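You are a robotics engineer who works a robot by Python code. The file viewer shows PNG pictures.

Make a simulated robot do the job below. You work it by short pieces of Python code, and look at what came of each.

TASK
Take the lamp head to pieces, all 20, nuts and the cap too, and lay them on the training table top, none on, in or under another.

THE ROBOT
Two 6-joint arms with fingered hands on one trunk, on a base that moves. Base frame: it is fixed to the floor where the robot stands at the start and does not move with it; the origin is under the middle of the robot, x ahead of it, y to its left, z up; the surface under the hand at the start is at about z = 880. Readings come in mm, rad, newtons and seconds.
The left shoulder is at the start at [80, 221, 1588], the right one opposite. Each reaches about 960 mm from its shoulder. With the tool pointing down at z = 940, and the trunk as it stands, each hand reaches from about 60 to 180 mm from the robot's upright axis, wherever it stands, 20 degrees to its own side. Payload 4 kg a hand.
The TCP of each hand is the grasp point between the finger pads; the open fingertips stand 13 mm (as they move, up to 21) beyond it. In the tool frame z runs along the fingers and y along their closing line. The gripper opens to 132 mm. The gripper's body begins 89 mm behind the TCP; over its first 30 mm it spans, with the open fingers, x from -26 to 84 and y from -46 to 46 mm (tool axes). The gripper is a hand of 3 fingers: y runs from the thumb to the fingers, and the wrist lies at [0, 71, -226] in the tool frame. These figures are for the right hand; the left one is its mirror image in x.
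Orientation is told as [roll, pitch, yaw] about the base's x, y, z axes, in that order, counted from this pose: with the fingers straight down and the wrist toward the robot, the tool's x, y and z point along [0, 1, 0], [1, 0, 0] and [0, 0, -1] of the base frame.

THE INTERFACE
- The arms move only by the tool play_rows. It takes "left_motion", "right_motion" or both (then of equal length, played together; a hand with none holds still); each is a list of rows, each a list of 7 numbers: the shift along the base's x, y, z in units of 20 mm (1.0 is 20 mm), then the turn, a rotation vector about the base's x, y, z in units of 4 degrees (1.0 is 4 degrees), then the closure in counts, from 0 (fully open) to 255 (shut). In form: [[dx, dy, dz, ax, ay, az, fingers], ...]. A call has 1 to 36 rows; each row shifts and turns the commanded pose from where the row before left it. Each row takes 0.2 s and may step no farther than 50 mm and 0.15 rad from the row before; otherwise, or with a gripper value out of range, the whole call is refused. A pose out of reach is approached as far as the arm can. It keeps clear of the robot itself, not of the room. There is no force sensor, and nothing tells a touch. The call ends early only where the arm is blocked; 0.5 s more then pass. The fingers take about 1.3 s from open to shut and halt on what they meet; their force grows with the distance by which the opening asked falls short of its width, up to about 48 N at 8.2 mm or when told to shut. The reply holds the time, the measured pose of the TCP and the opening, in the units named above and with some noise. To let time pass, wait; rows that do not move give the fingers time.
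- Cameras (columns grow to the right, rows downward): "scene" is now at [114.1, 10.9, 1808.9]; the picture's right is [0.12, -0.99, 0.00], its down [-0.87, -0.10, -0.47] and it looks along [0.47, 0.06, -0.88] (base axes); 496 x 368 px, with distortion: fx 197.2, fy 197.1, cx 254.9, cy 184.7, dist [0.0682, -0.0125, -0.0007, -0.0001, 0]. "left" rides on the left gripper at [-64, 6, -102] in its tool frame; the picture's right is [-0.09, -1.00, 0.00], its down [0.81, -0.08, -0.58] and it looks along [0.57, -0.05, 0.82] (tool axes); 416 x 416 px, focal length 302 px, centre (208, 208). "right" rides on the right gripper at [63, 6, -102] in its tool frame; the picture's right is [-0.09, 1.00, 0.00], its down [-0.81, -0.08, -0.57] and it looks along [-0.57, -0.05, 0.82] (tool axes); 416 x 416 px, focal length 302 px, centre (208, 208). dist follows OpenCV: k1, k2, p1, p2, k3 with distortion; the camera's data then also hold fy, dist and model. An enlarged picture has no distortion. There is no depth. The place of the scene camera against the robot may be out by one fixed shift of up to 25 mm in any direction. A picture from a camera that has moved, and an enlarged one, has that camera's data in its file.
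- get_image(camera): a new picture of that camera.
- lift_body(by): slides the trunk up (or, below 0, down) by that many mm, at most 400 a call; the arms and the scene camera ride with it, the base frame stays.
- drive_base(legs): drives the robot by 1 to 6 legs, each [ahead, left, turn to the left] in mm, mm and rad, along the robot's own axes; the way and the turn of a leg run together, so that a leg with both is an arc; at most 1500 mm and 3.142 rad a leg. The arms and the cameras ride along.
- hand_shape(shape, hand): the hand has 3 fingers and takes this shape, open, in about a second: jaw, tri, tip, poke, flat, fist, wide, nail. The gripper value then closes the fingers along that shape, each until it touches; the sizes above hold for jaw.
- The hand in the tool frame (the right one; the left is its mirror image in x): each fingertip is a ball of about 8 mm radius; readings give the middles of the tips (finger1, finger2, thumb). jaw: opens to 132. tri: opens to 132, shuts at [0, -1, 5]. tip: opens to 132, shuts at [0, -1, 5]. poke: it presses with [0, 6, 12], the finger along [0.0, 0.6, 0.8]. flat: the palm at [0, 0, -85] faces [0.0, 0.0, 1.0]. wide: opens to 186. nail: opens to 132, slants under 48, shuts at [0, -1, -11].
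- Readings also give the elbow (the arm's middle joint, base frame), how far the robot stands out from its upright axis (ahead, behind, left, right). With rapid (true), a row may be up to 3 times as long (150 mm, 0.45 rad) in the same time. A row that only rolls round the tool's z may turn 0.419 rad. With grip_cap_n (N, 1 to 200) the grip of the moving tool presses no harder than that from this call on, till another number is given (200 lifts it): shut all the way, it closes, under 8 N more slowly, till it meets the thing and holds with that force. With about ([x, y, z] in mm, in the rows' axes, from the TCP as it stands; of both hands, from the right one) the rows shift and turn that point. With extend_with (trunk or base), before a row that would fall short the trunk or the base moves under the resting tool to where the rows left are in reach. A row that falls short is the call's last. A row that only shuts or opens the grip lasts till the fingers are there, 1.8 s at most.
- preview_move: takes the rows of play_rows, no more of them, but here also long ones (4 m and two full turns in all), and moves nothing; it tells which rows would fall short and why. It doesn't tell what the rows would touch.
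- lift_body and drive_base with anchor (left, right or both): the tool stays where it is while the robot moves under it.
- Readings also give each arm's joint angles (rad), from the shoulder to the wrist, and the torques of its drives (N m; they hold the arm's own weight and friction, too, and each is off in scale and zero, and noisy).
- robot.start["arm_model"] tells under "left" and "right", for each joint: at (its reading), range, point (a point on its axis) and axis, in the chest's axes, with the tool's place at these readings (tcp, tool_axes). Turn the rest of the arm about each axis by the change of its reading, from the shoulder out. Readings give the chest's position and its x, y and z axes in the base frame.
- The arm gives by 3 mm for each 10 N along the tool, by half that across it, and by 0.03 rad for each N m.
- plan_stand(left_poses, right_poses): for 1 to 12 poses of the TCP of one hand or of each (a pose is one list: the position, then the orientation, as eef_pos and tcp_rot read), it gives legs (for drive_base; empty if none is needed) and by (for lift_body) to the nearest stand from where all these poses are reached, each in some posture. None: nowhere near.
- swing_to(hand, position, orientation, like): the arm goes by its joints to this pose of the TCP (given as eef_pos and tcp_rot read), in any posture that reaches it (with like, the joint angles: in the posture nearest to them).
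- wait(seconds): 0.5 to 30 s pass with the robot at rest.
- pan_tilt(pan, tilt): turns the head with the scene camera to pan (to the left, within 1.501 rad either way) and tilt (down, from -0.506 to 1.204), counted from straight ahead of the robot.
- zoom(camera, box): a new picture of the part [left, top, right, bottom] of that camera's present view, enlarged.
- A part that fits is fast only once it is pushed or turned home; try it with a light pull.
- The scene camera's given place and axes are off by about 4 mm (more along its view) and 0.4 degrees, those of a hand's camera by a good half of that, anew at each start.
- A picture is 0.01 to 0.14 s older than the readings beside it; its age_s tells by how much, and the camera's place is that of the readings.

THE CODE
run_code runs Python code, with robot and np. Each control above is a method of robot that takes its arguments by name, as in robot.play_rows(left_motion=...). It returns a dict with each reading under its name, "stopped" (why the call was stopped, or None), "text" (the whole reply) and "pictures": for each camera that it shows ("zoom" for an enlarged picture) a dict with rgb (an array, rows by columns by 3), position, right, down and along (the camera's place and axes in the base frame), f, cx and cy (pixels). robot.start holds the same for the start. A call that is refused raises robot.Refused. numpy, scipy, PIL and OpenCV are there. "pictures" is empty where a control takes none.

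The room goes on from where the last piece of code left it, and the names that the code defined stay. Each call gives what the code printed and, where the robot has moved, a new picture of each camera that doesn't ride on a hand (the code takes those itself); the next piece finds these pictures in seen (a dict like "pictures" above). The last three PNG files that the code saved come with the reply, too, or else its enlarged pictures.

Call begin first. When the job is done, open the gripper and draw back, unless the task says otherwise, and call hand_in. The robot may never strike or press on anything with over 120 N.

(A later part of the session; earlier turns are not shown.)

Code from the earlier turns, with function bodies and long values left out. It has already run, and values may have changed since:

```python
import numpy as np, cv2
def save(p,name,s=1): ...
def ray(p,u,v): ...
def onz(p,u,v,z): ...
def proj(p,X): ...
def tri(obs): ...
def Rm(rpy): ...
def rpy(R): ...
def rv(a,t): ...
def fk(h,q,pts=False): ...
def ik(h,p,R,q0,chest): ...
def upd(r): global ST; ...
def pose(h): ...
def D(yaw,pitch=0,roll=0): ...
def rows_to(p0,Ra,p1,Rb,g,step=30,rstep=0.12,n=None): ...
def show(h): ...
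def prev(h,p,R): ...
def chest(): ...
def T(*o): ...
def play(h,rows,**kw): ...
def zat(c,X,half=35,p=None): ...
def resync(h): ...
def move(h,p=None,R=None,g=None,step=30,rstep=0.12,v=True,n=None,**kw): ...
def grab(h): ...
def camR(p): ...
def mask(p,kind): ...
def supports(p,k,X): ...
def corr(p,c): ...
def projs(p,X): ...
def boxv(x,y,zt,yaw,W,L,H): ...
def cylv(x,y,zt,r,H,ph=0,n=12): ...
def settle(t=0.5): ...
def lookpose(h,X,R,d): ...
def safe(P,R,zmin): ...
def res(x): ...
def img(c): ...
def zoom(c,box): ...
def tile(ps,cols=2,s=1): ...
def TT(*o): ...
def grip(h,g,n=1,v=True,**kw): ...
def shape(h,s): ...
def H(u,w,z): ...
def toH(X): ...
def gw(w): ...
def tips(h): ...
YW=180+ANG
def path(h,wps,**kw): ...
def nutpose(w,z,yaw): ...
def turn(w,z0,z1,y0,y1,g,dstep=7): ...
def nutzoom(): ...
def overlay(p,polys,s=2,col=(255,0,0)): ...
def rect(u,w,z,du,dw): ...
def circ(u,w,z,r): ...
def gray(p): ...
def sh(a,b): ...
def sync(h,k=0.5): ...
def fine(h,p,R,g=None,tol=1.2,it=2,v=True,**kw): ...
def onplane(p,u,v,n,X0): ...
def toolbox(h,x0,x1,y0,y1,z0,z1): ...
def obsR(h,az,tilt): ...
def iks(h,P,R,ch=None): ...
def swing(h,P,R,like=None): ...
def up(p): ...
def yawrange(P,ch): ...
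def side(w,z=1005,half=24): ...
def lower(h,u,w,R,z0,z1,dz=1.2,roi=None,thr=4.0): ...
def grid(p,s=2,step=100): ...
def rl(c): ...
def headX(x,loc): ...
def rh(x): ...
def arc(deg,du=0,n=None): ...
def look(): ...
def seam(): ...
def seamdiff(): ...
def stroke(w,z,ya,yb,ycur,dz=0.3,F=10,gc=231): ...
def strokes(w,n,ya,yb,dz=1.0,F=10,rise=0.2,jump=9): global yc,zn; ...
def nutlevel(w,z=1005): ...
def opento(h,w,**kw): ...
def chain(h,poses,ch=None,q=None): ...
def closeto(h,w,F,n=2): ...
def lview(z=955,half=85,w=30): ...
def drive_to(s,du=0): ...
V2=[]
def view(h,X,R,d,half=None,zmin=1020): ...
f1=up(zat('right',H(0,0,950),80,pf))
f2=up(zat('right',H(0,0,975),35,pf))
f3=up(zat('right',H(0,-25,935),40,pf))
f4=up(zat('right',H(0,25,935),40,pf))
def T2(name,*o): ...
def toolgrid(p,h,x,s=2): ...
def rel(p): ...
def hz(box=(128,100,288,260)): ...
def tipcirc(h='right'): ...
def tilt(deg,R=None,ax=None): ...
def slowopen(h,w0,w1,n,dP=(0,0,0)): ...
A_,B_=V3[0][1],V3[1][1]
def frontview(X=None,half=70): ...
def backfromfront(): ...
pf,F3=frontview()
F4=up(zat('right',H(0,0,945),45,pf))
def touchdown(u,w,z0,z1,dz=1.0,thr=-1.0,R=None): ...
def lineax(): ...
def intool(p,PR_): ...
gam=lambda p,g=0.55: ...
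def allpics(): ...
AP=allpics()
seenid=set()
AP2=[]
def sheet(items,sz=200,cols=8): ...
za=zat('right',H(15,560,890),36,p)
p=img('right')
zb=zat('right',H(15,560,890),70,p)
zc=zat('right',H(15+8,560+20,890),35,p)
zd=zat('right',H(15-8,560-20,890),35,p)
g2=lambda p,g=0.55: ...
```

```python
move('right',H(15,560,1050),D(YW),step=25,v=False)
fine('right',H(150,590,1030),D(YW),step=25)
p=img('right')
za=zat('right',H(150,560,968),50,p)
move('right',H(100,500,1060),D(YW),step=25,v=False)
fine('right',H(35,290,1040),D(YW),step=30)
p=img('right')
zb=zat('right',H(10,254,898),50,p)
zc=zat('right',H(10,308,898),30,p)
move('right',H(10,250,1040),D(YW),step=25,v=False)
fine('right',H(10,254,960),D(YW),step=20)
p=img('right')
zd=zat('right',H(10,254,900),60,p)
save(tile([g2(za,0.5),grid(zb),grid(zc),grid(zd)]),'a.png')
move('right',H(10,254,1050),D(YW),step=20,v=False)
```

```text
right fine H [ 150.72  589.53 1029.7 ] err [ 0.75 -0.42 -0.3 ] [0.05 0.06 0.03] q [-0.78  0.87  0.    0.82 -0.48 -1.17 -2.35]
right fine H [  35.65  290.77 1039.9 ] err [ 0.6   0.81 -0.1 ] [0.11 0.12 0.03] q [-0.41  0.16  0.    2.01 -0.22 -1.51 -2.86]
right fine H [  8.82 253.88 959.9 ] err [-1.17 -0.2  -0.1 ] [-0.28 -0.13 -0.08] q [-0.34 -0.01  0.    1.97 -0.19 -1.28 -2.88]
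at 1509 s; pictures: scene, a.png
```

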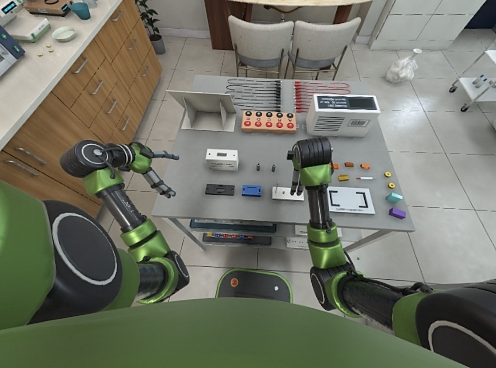

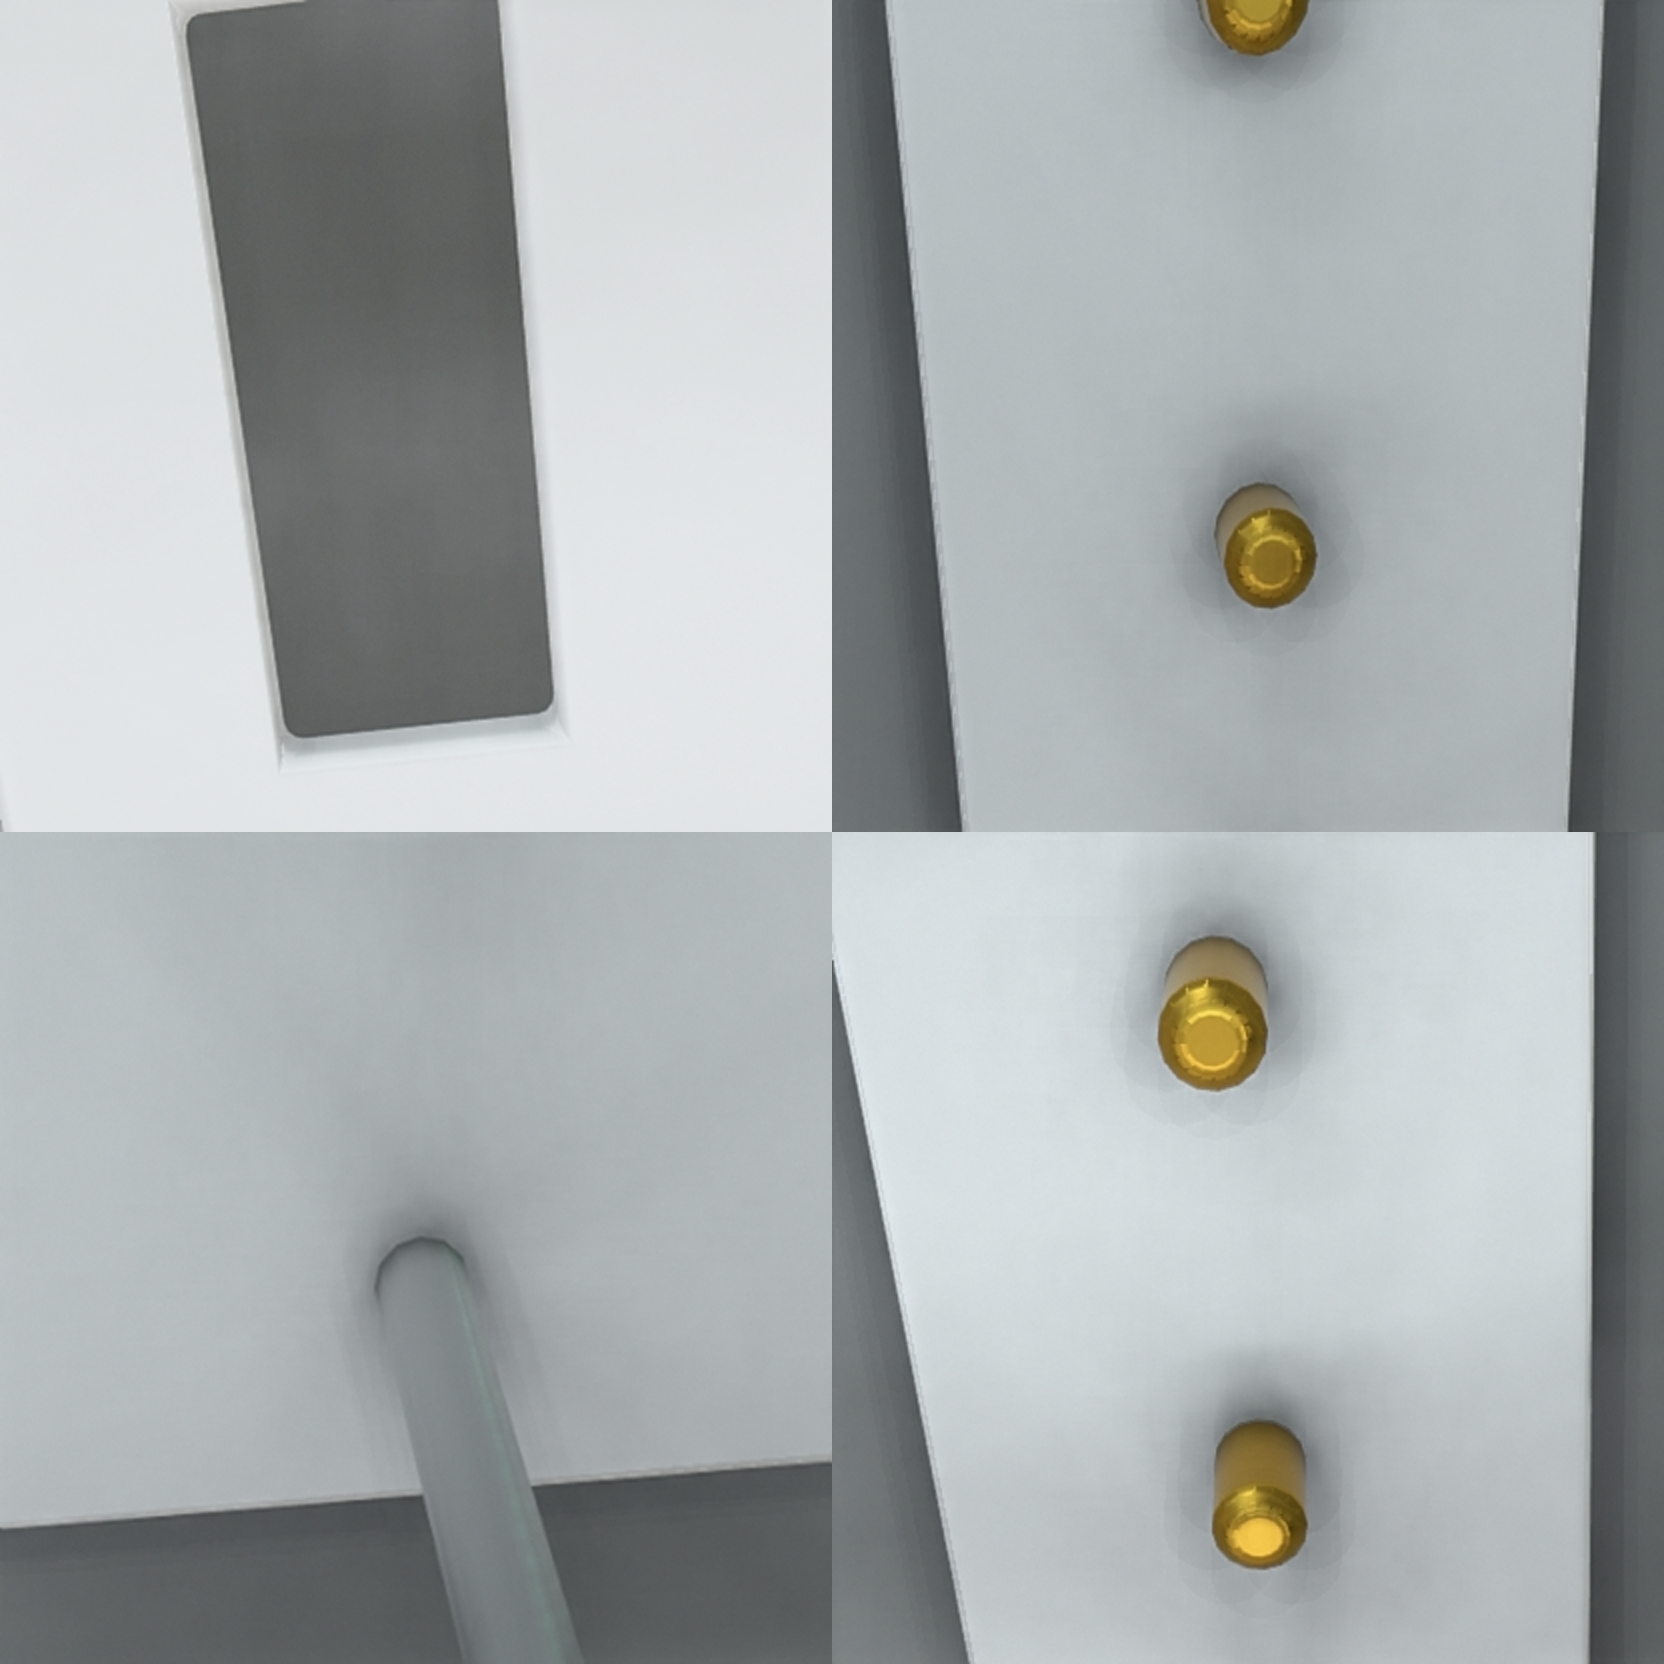

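```python
move('right',H(60,400,1075),D(YW),step=30,v=False)
drive_to(0)
opento('right',100,grip_cap_n=30)
move('right',H(160,20,1020),D(YW),step=30,v=False)
fine('right',H(168,15,945),D(YW),step=20)
p=img('right')
za=zat('right',H(175,35,888),55,p)
fine('right',H(140,-45,945),D(YW),step=20)
p=img('right')
zb=zat('right',H(175,35,888),40,p);zc=zat('right',H(112,-5,886),55,p);zd=zat('right',H(182,-45,886),50,p)
save(tile([grid(za),grid(zb),grid(zc),grid(zd)]),'a.png')
```

```text
drive None [89.0, -0.3, -0.004] right at [  55.94  -55.07 1073.5 ]
open 100.4
right fine H [167.6   15.31 945.8 ] err [-0.42  0.28  0.8 ] [0.22 0.13 0.09] q [-0.61  0.64  0.    1.   -0.39 -1.04 -2.51]
right fine H [140.77 -45.53 945.5 ] err [ 0.8  -0.48  0.5 ] [-0.22 -0.19  0.2 ] q [-0.54  0.46  0.    1.28 -0.33 -1.13 -2.62]
at 1524 s; pictures: scene, a.png
```

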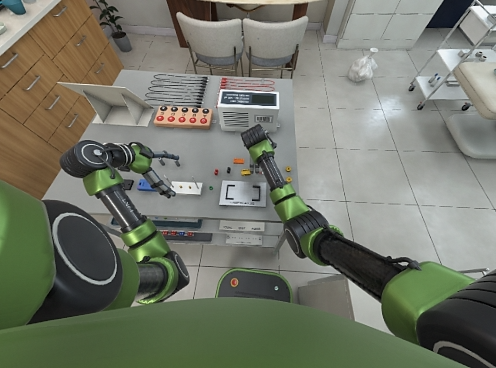

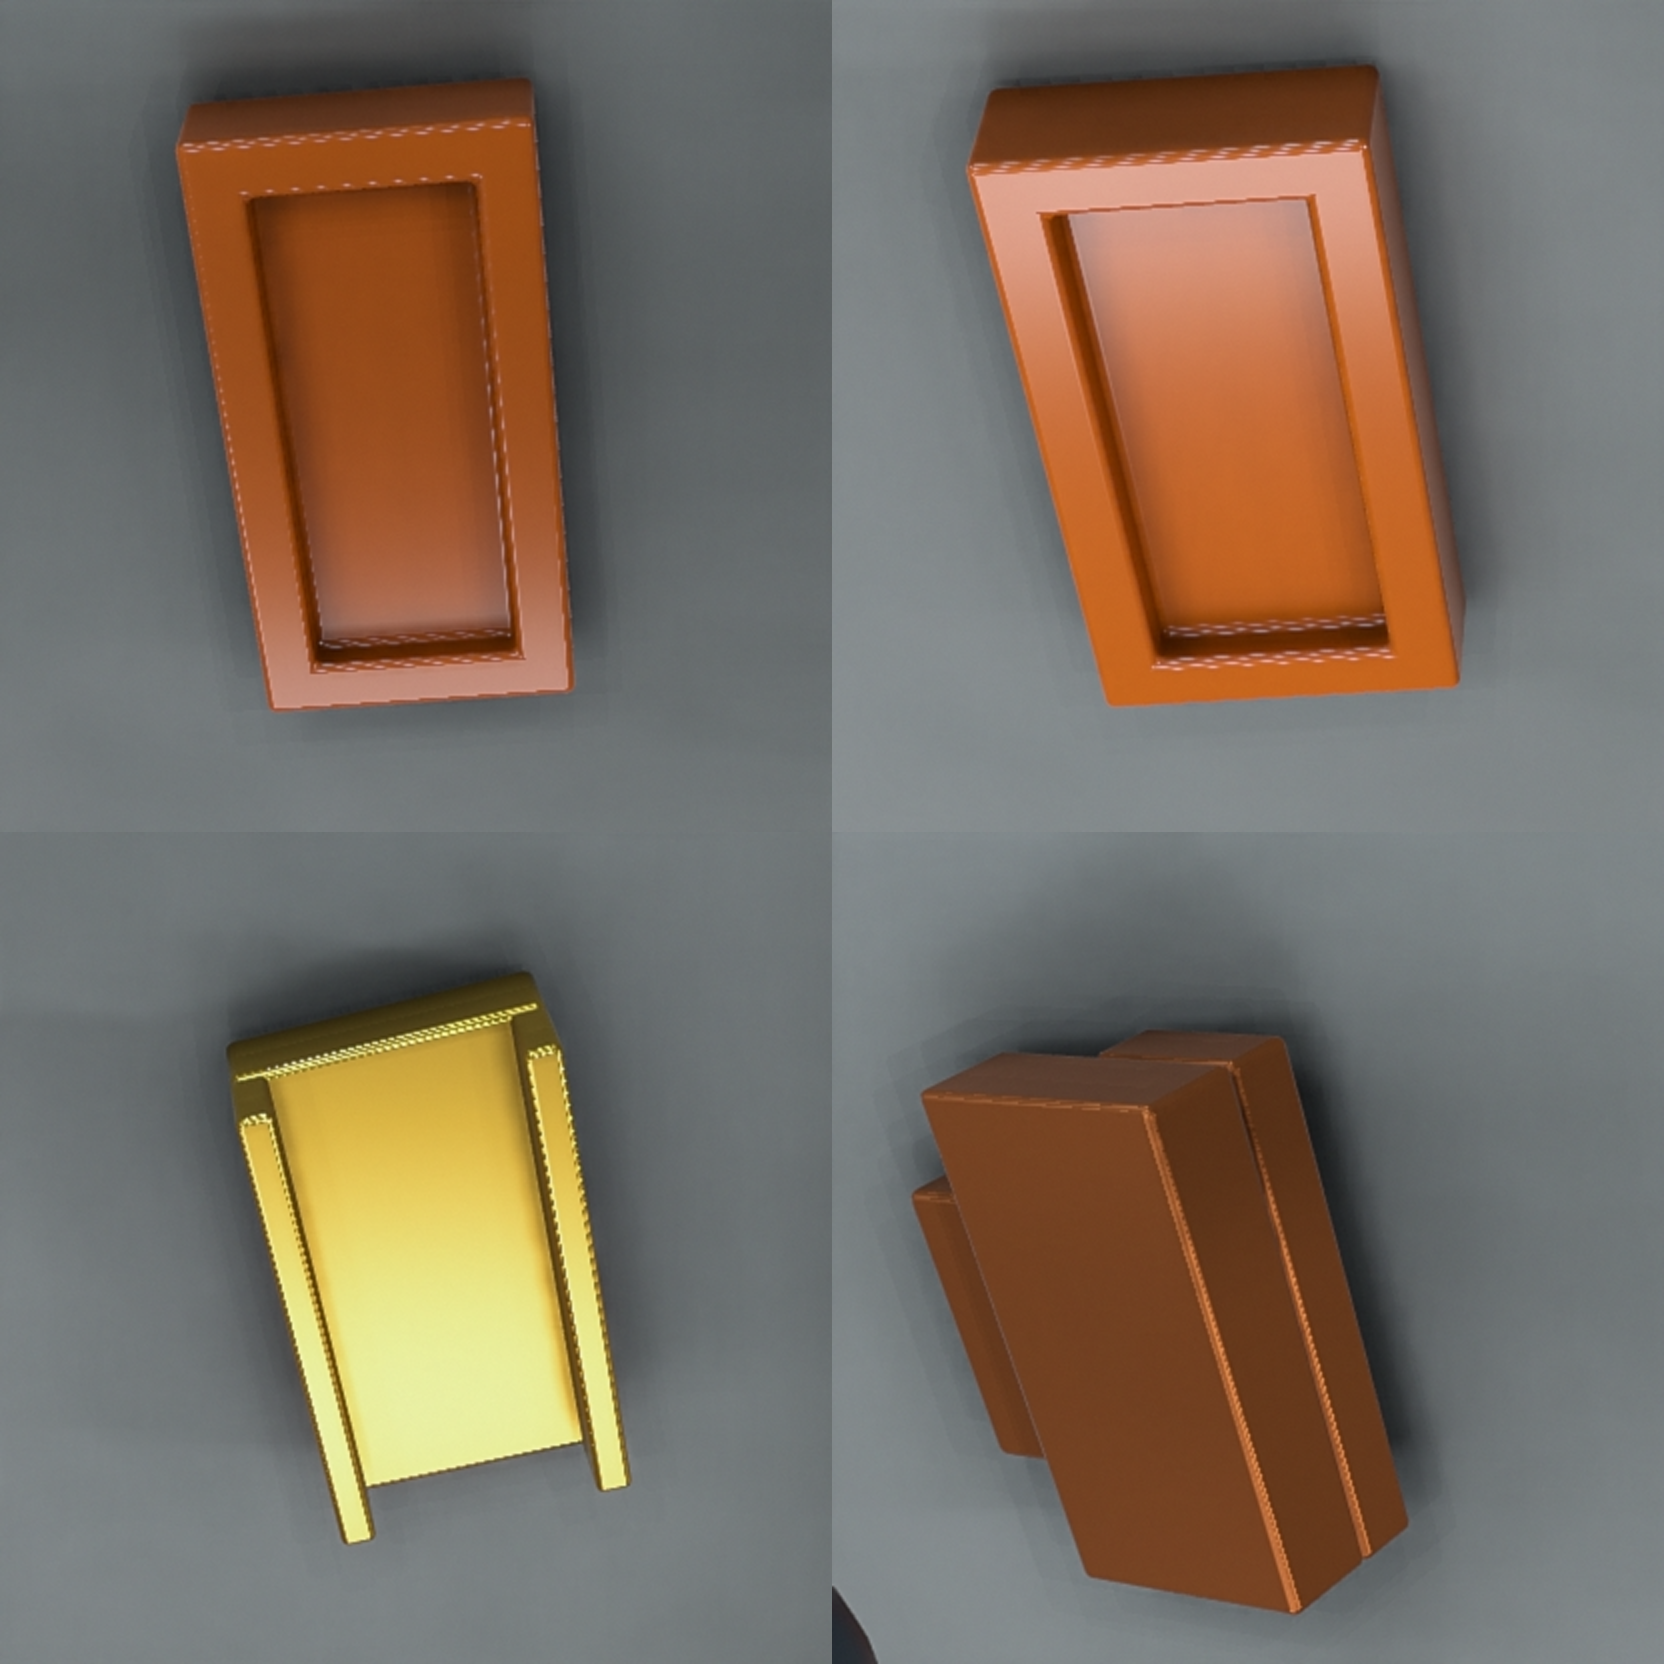

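```python
move('right',H(120,-100,1020),D(YW),step=30,v=False)
move('right',H(60,-270,1010),D(YW-15),step=30,v=False)
fine('right',H(50,-280,960),D(YW-15),step=20)
p=img('right')
za=zat('right',H(15,-190,905),60,p);zb=zat('right',H(-50,-190,892),50,p);zc=zat('right',H(85,-205,886),35,p)
PL=img('left')
zd=up(zat('left',H(-15,-190,900),36,PL))
save(tile([grid(za),grid(zb),grid(zc),grid(zd)]),'a.png')
save(tile([grid(up(zat('left',H(108,100,895),36,PL))),grid(up(zat('left',H(115,-205,886),34,PL)))]),'b.png')
```

```text
right fine H [  50.47 -279.91  960.4 ] err [0.46 0.12 0.4 ] [-0.02  0.18 -0.16] q [-0.15  0.08  0.    1.87 -0.23 -1.29 -2.81]
at 1529 s; pictures: scene, a.png, b.png
```

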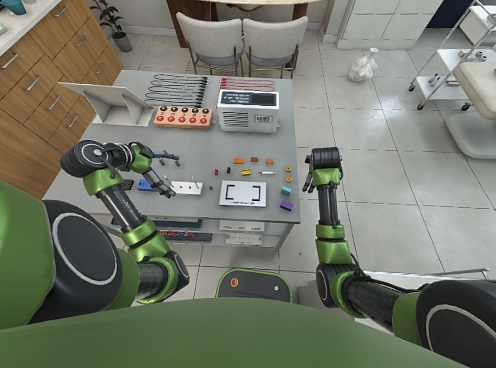

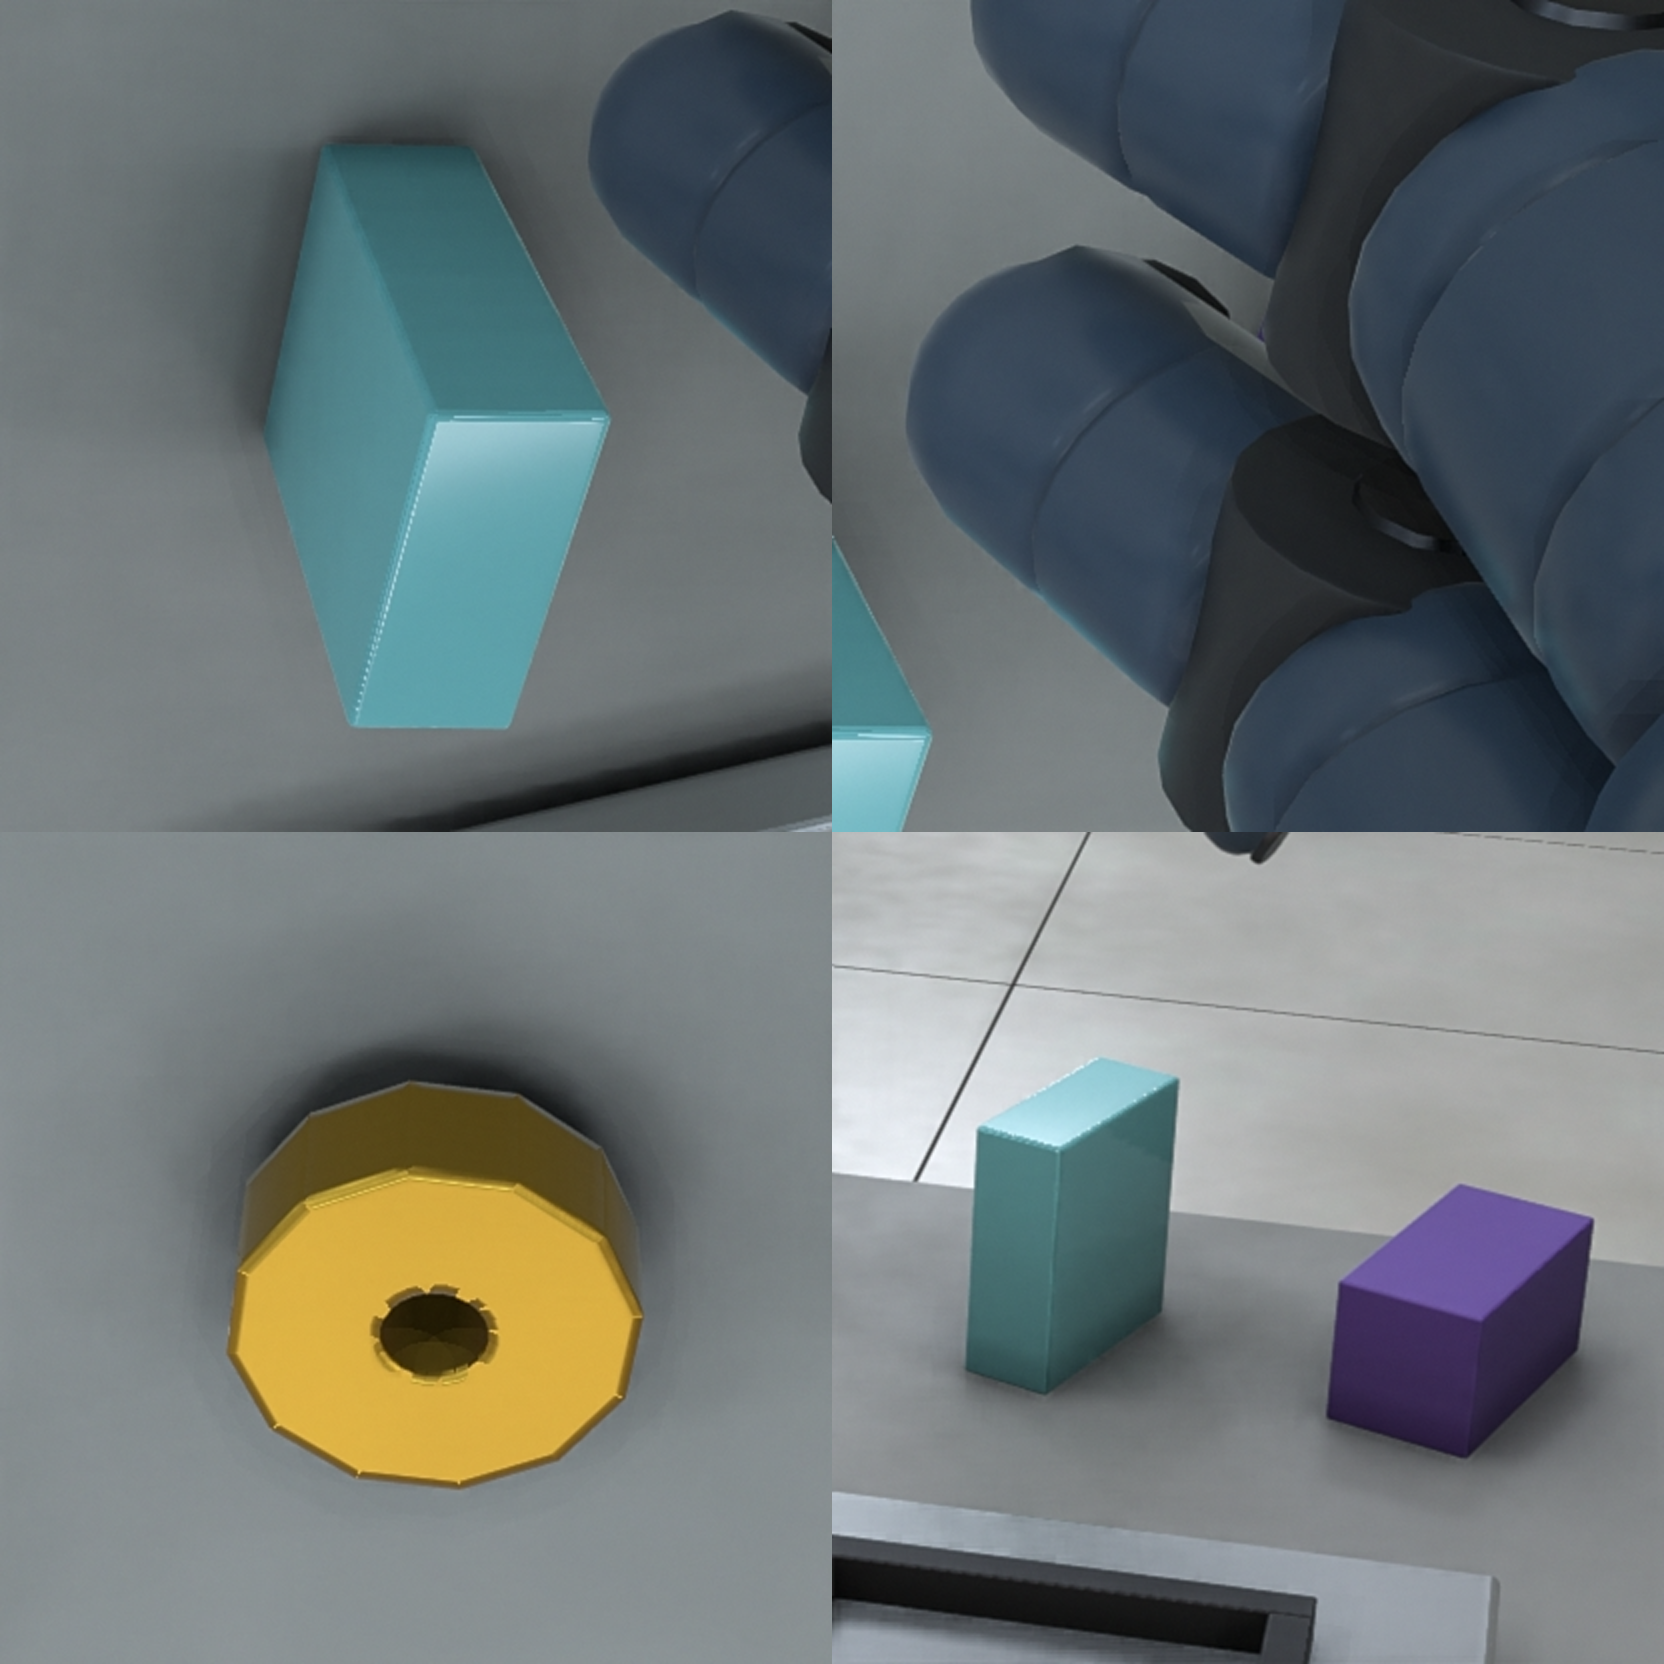

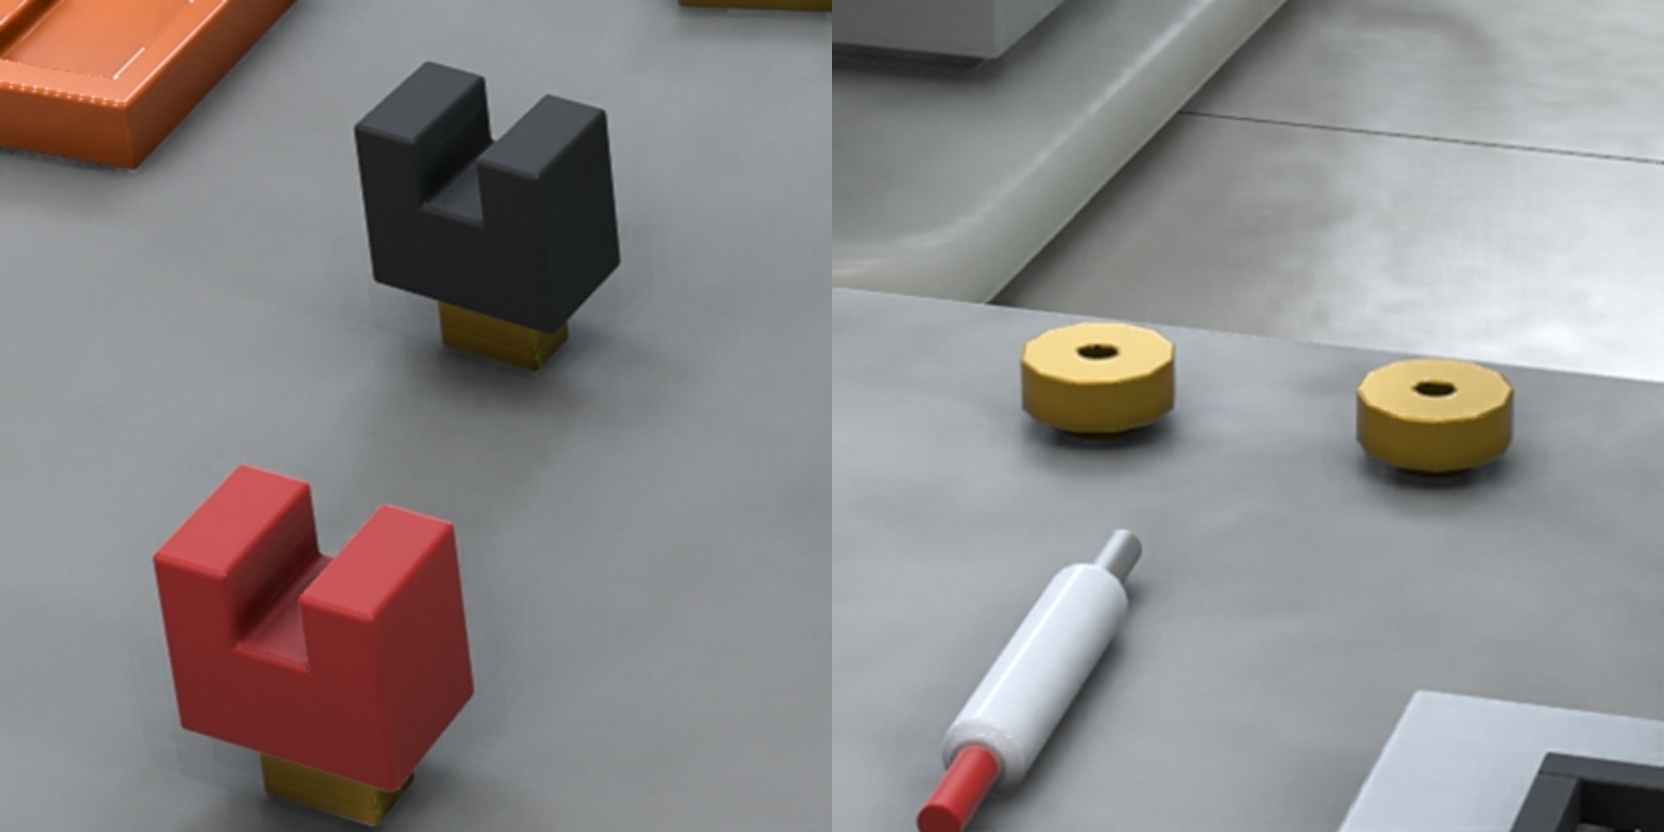

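```python
dd=dict(AP2)
pe=dd['e']
print(toH(np.array(pe['position'])),pe['f'])
save(tile([overlay(pe,[rect(-1.3,-1,975.5,22,46)],2),g2(dd['zl'],0.7),g2(dd['ps[3]'],0.8),g2(dd['V2[0][1]'],0.7)]),'a.png')
```

```text
[  -5.68  -82.4  1164.78] 1395.3
at 1529 s; pictures: a.png
```

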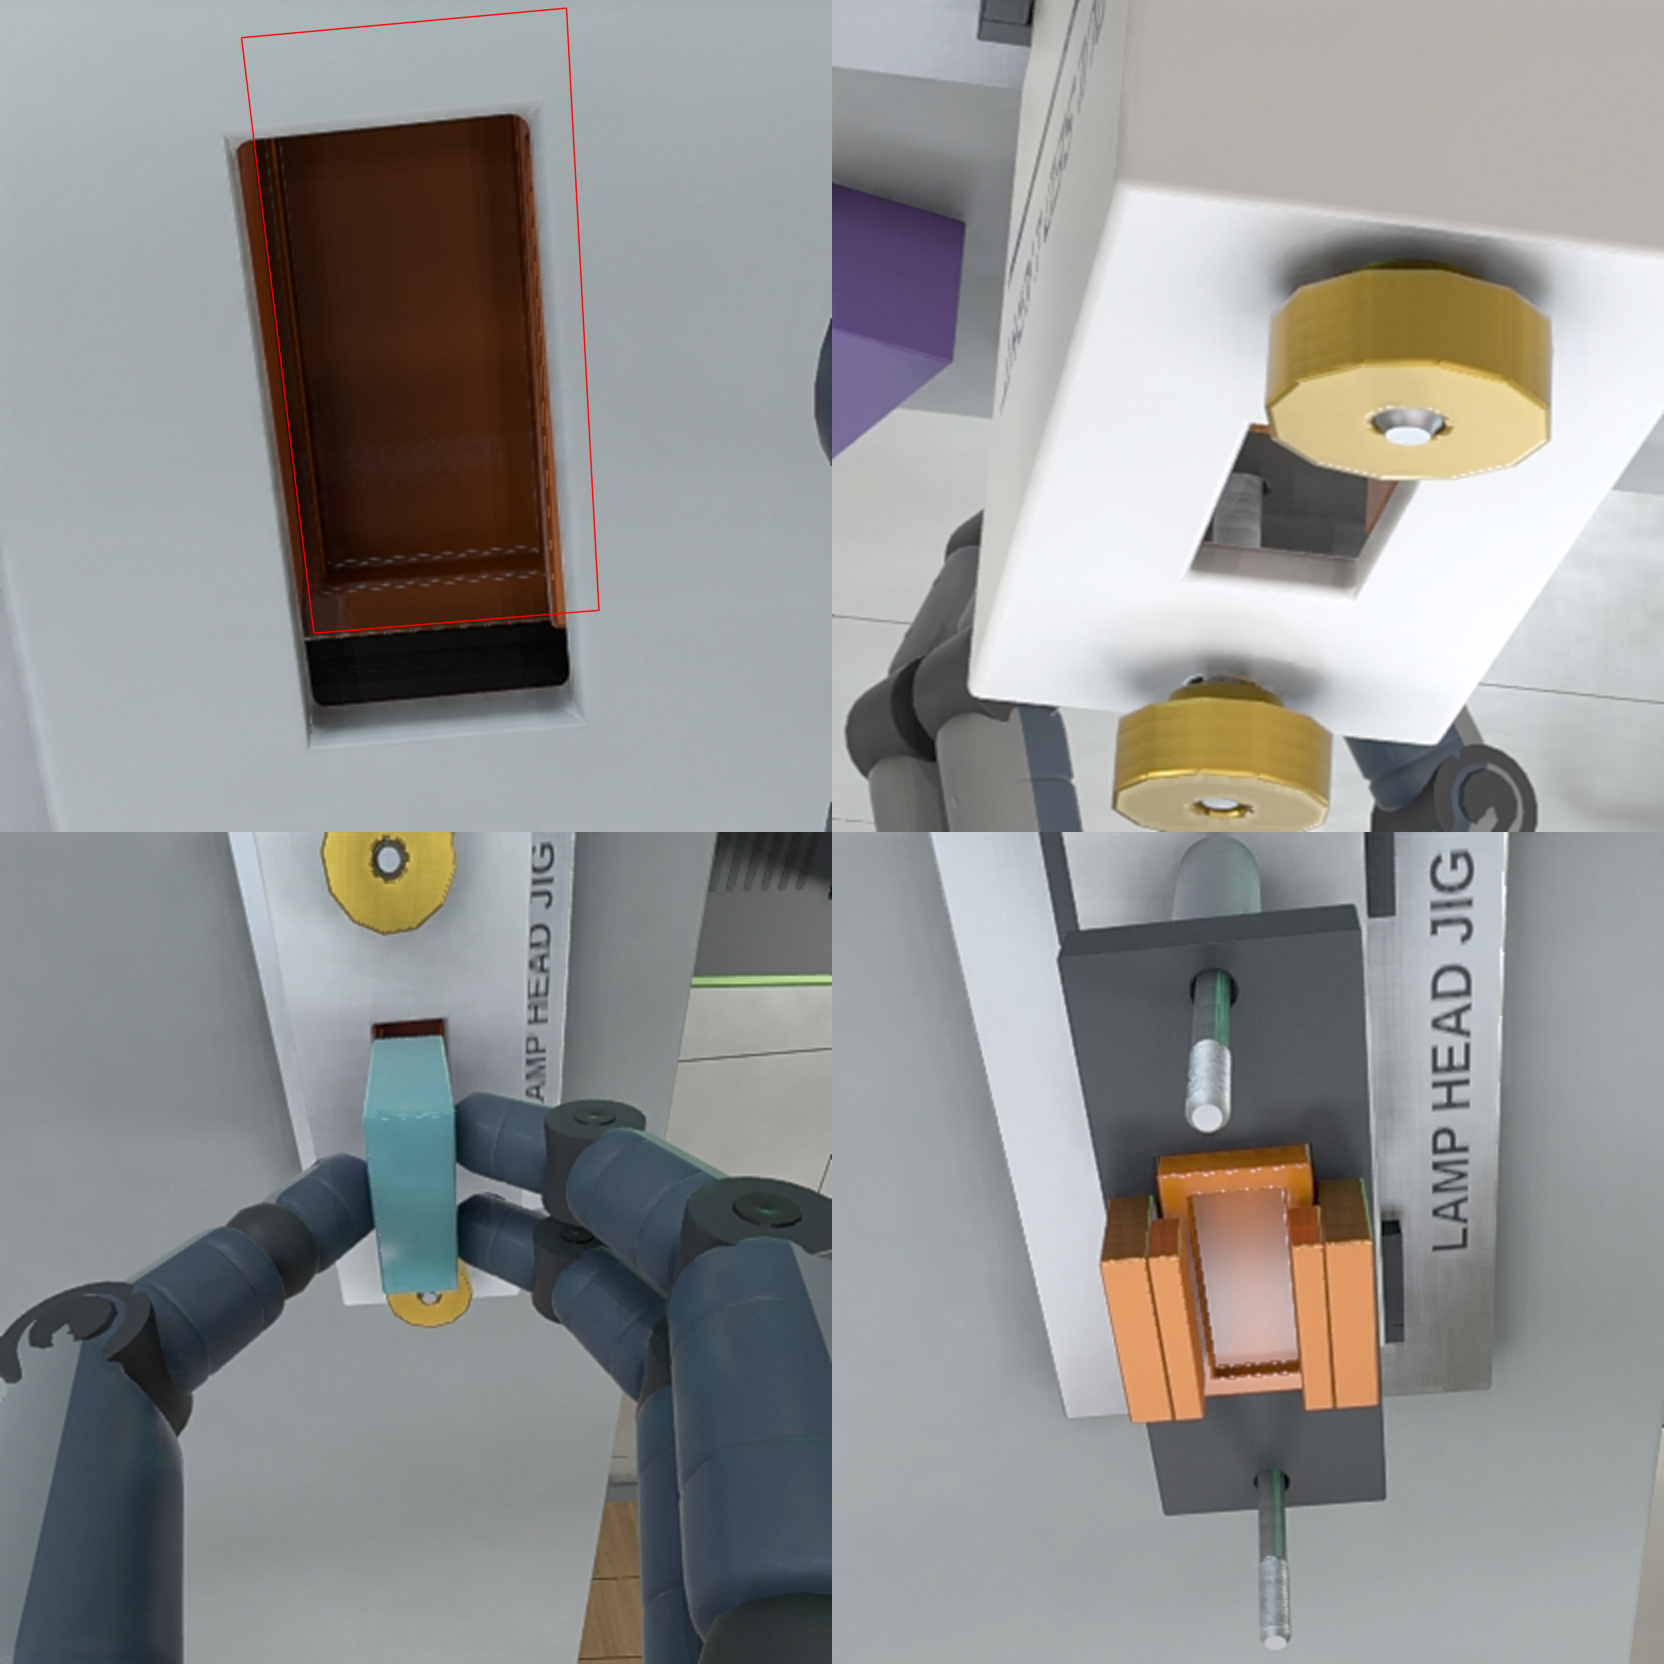

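```python
s_start=robot.start['pictures']['scene']
save(s_start,'a.png',3)
move('right',H(50,-280,1080),D(YW-15),step=30,v=False)
ims=[]
for pn,tl_ in[(-0.7,1.1),(-1.45,1.0),(1.45,1.0),(0.7,1.1)]:
    upd(robot.pan_tilt(pan=pn,tilt=tl_));settle();ims.append(img('scene'))
SV=ims
save(tile(ims),'b.png',1.7)
```

```text
at 1541 s; pictures: scene, a.png, b.png
```

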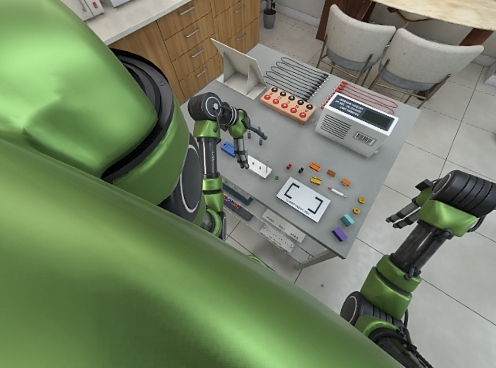

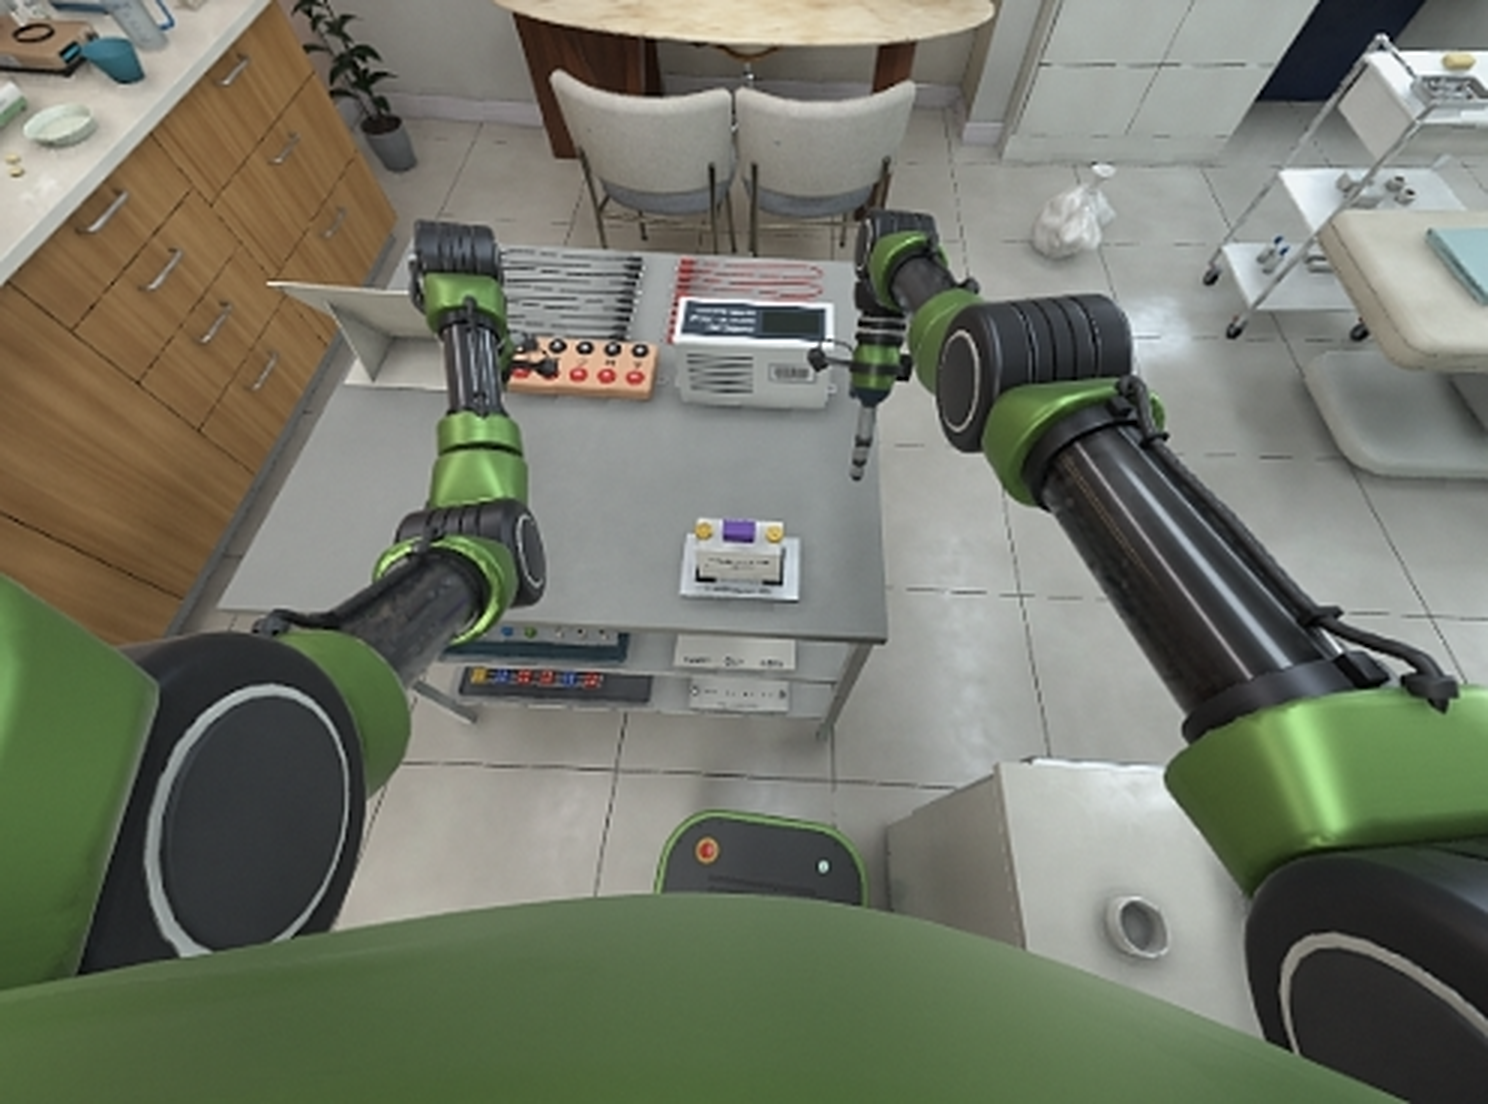

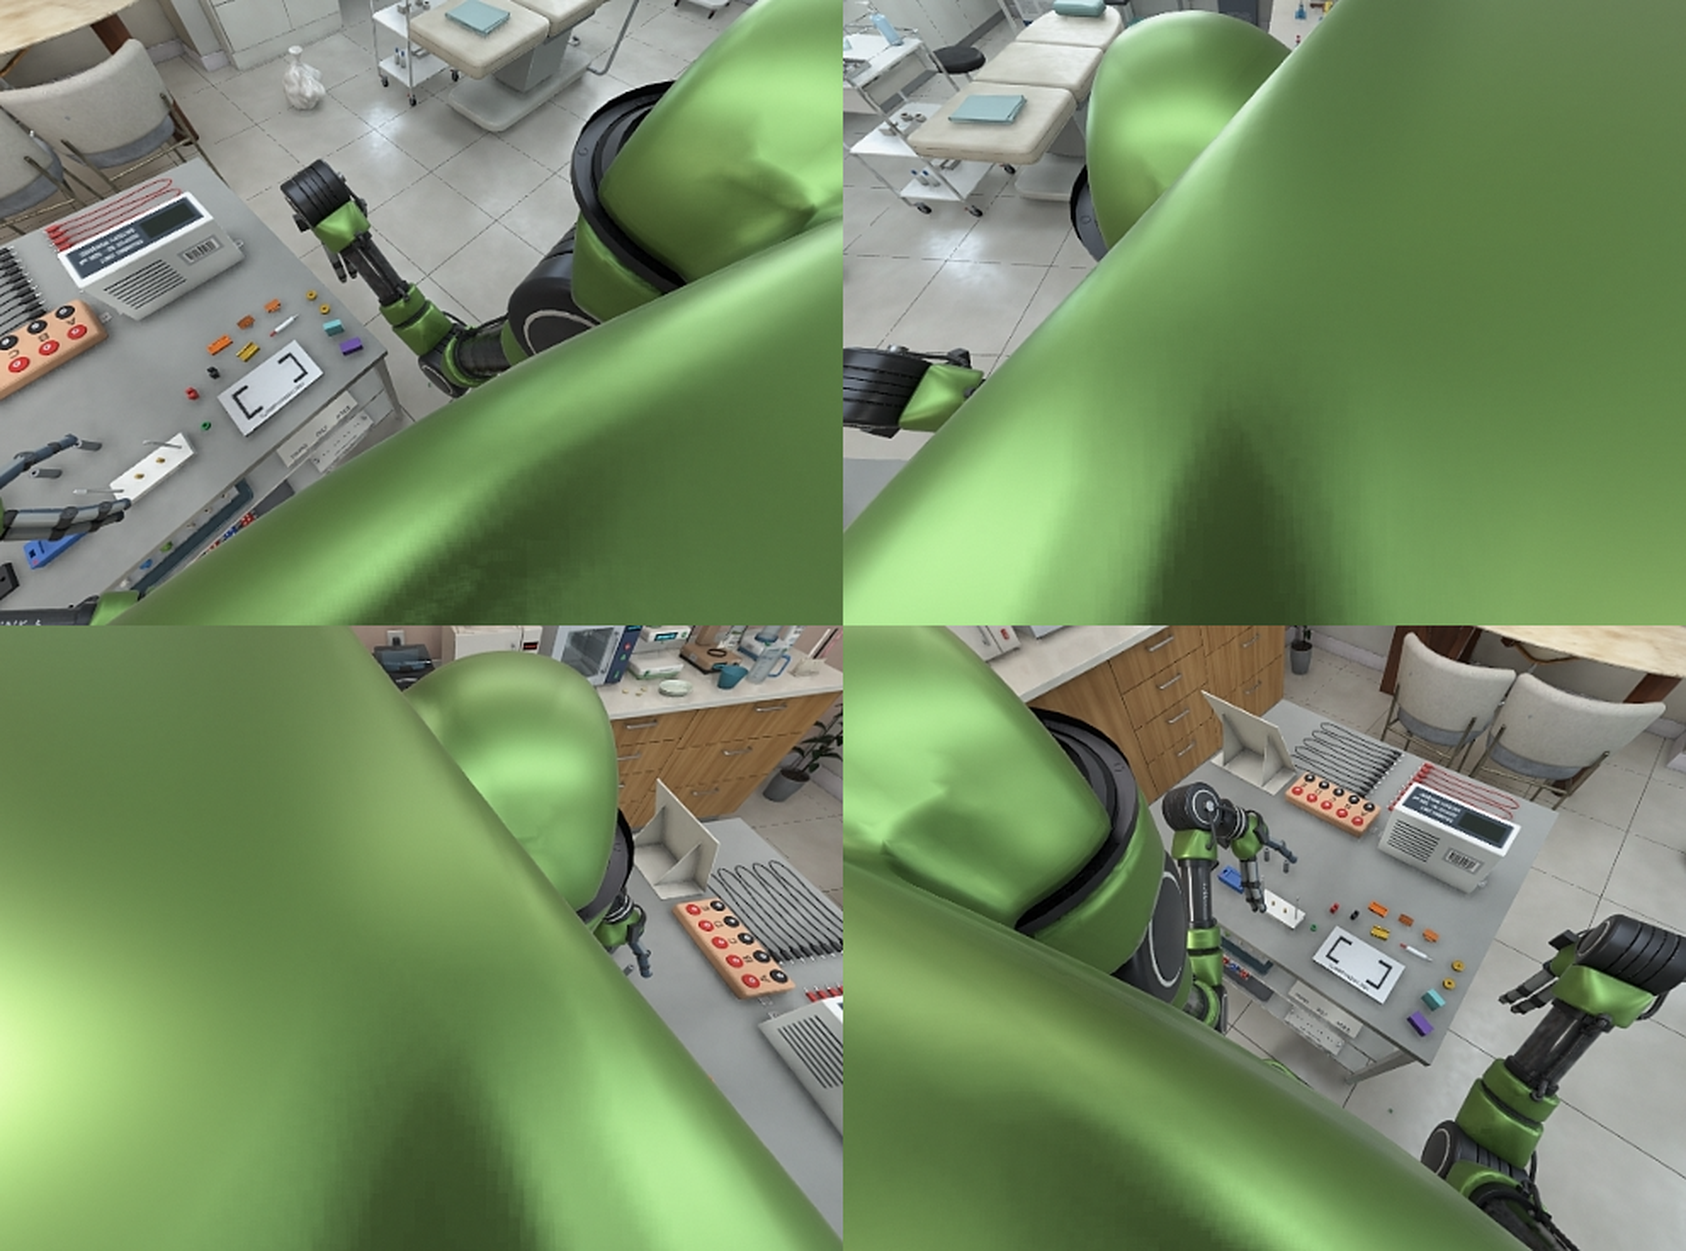

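```python
upd(robot.pan_tilt(pan=-0.15,tilt=1.2))
move('right',H(60,-40,1100),D(YW-15),step=30,v=False);settle()
s1=img('scene');save(s1,'a.png',2)
sz=zoom('scene',[230,150,430,298]);save(sz,'b.png',3)
move('right',H(180,0,1180),D(YW-15),step=30,v=False);settle()
PL=img('left');lz=up(PL);save(lz,'c.png',3)
```

```text
at 1548 s; pictures: scene, a.png, b.png, c.png
```

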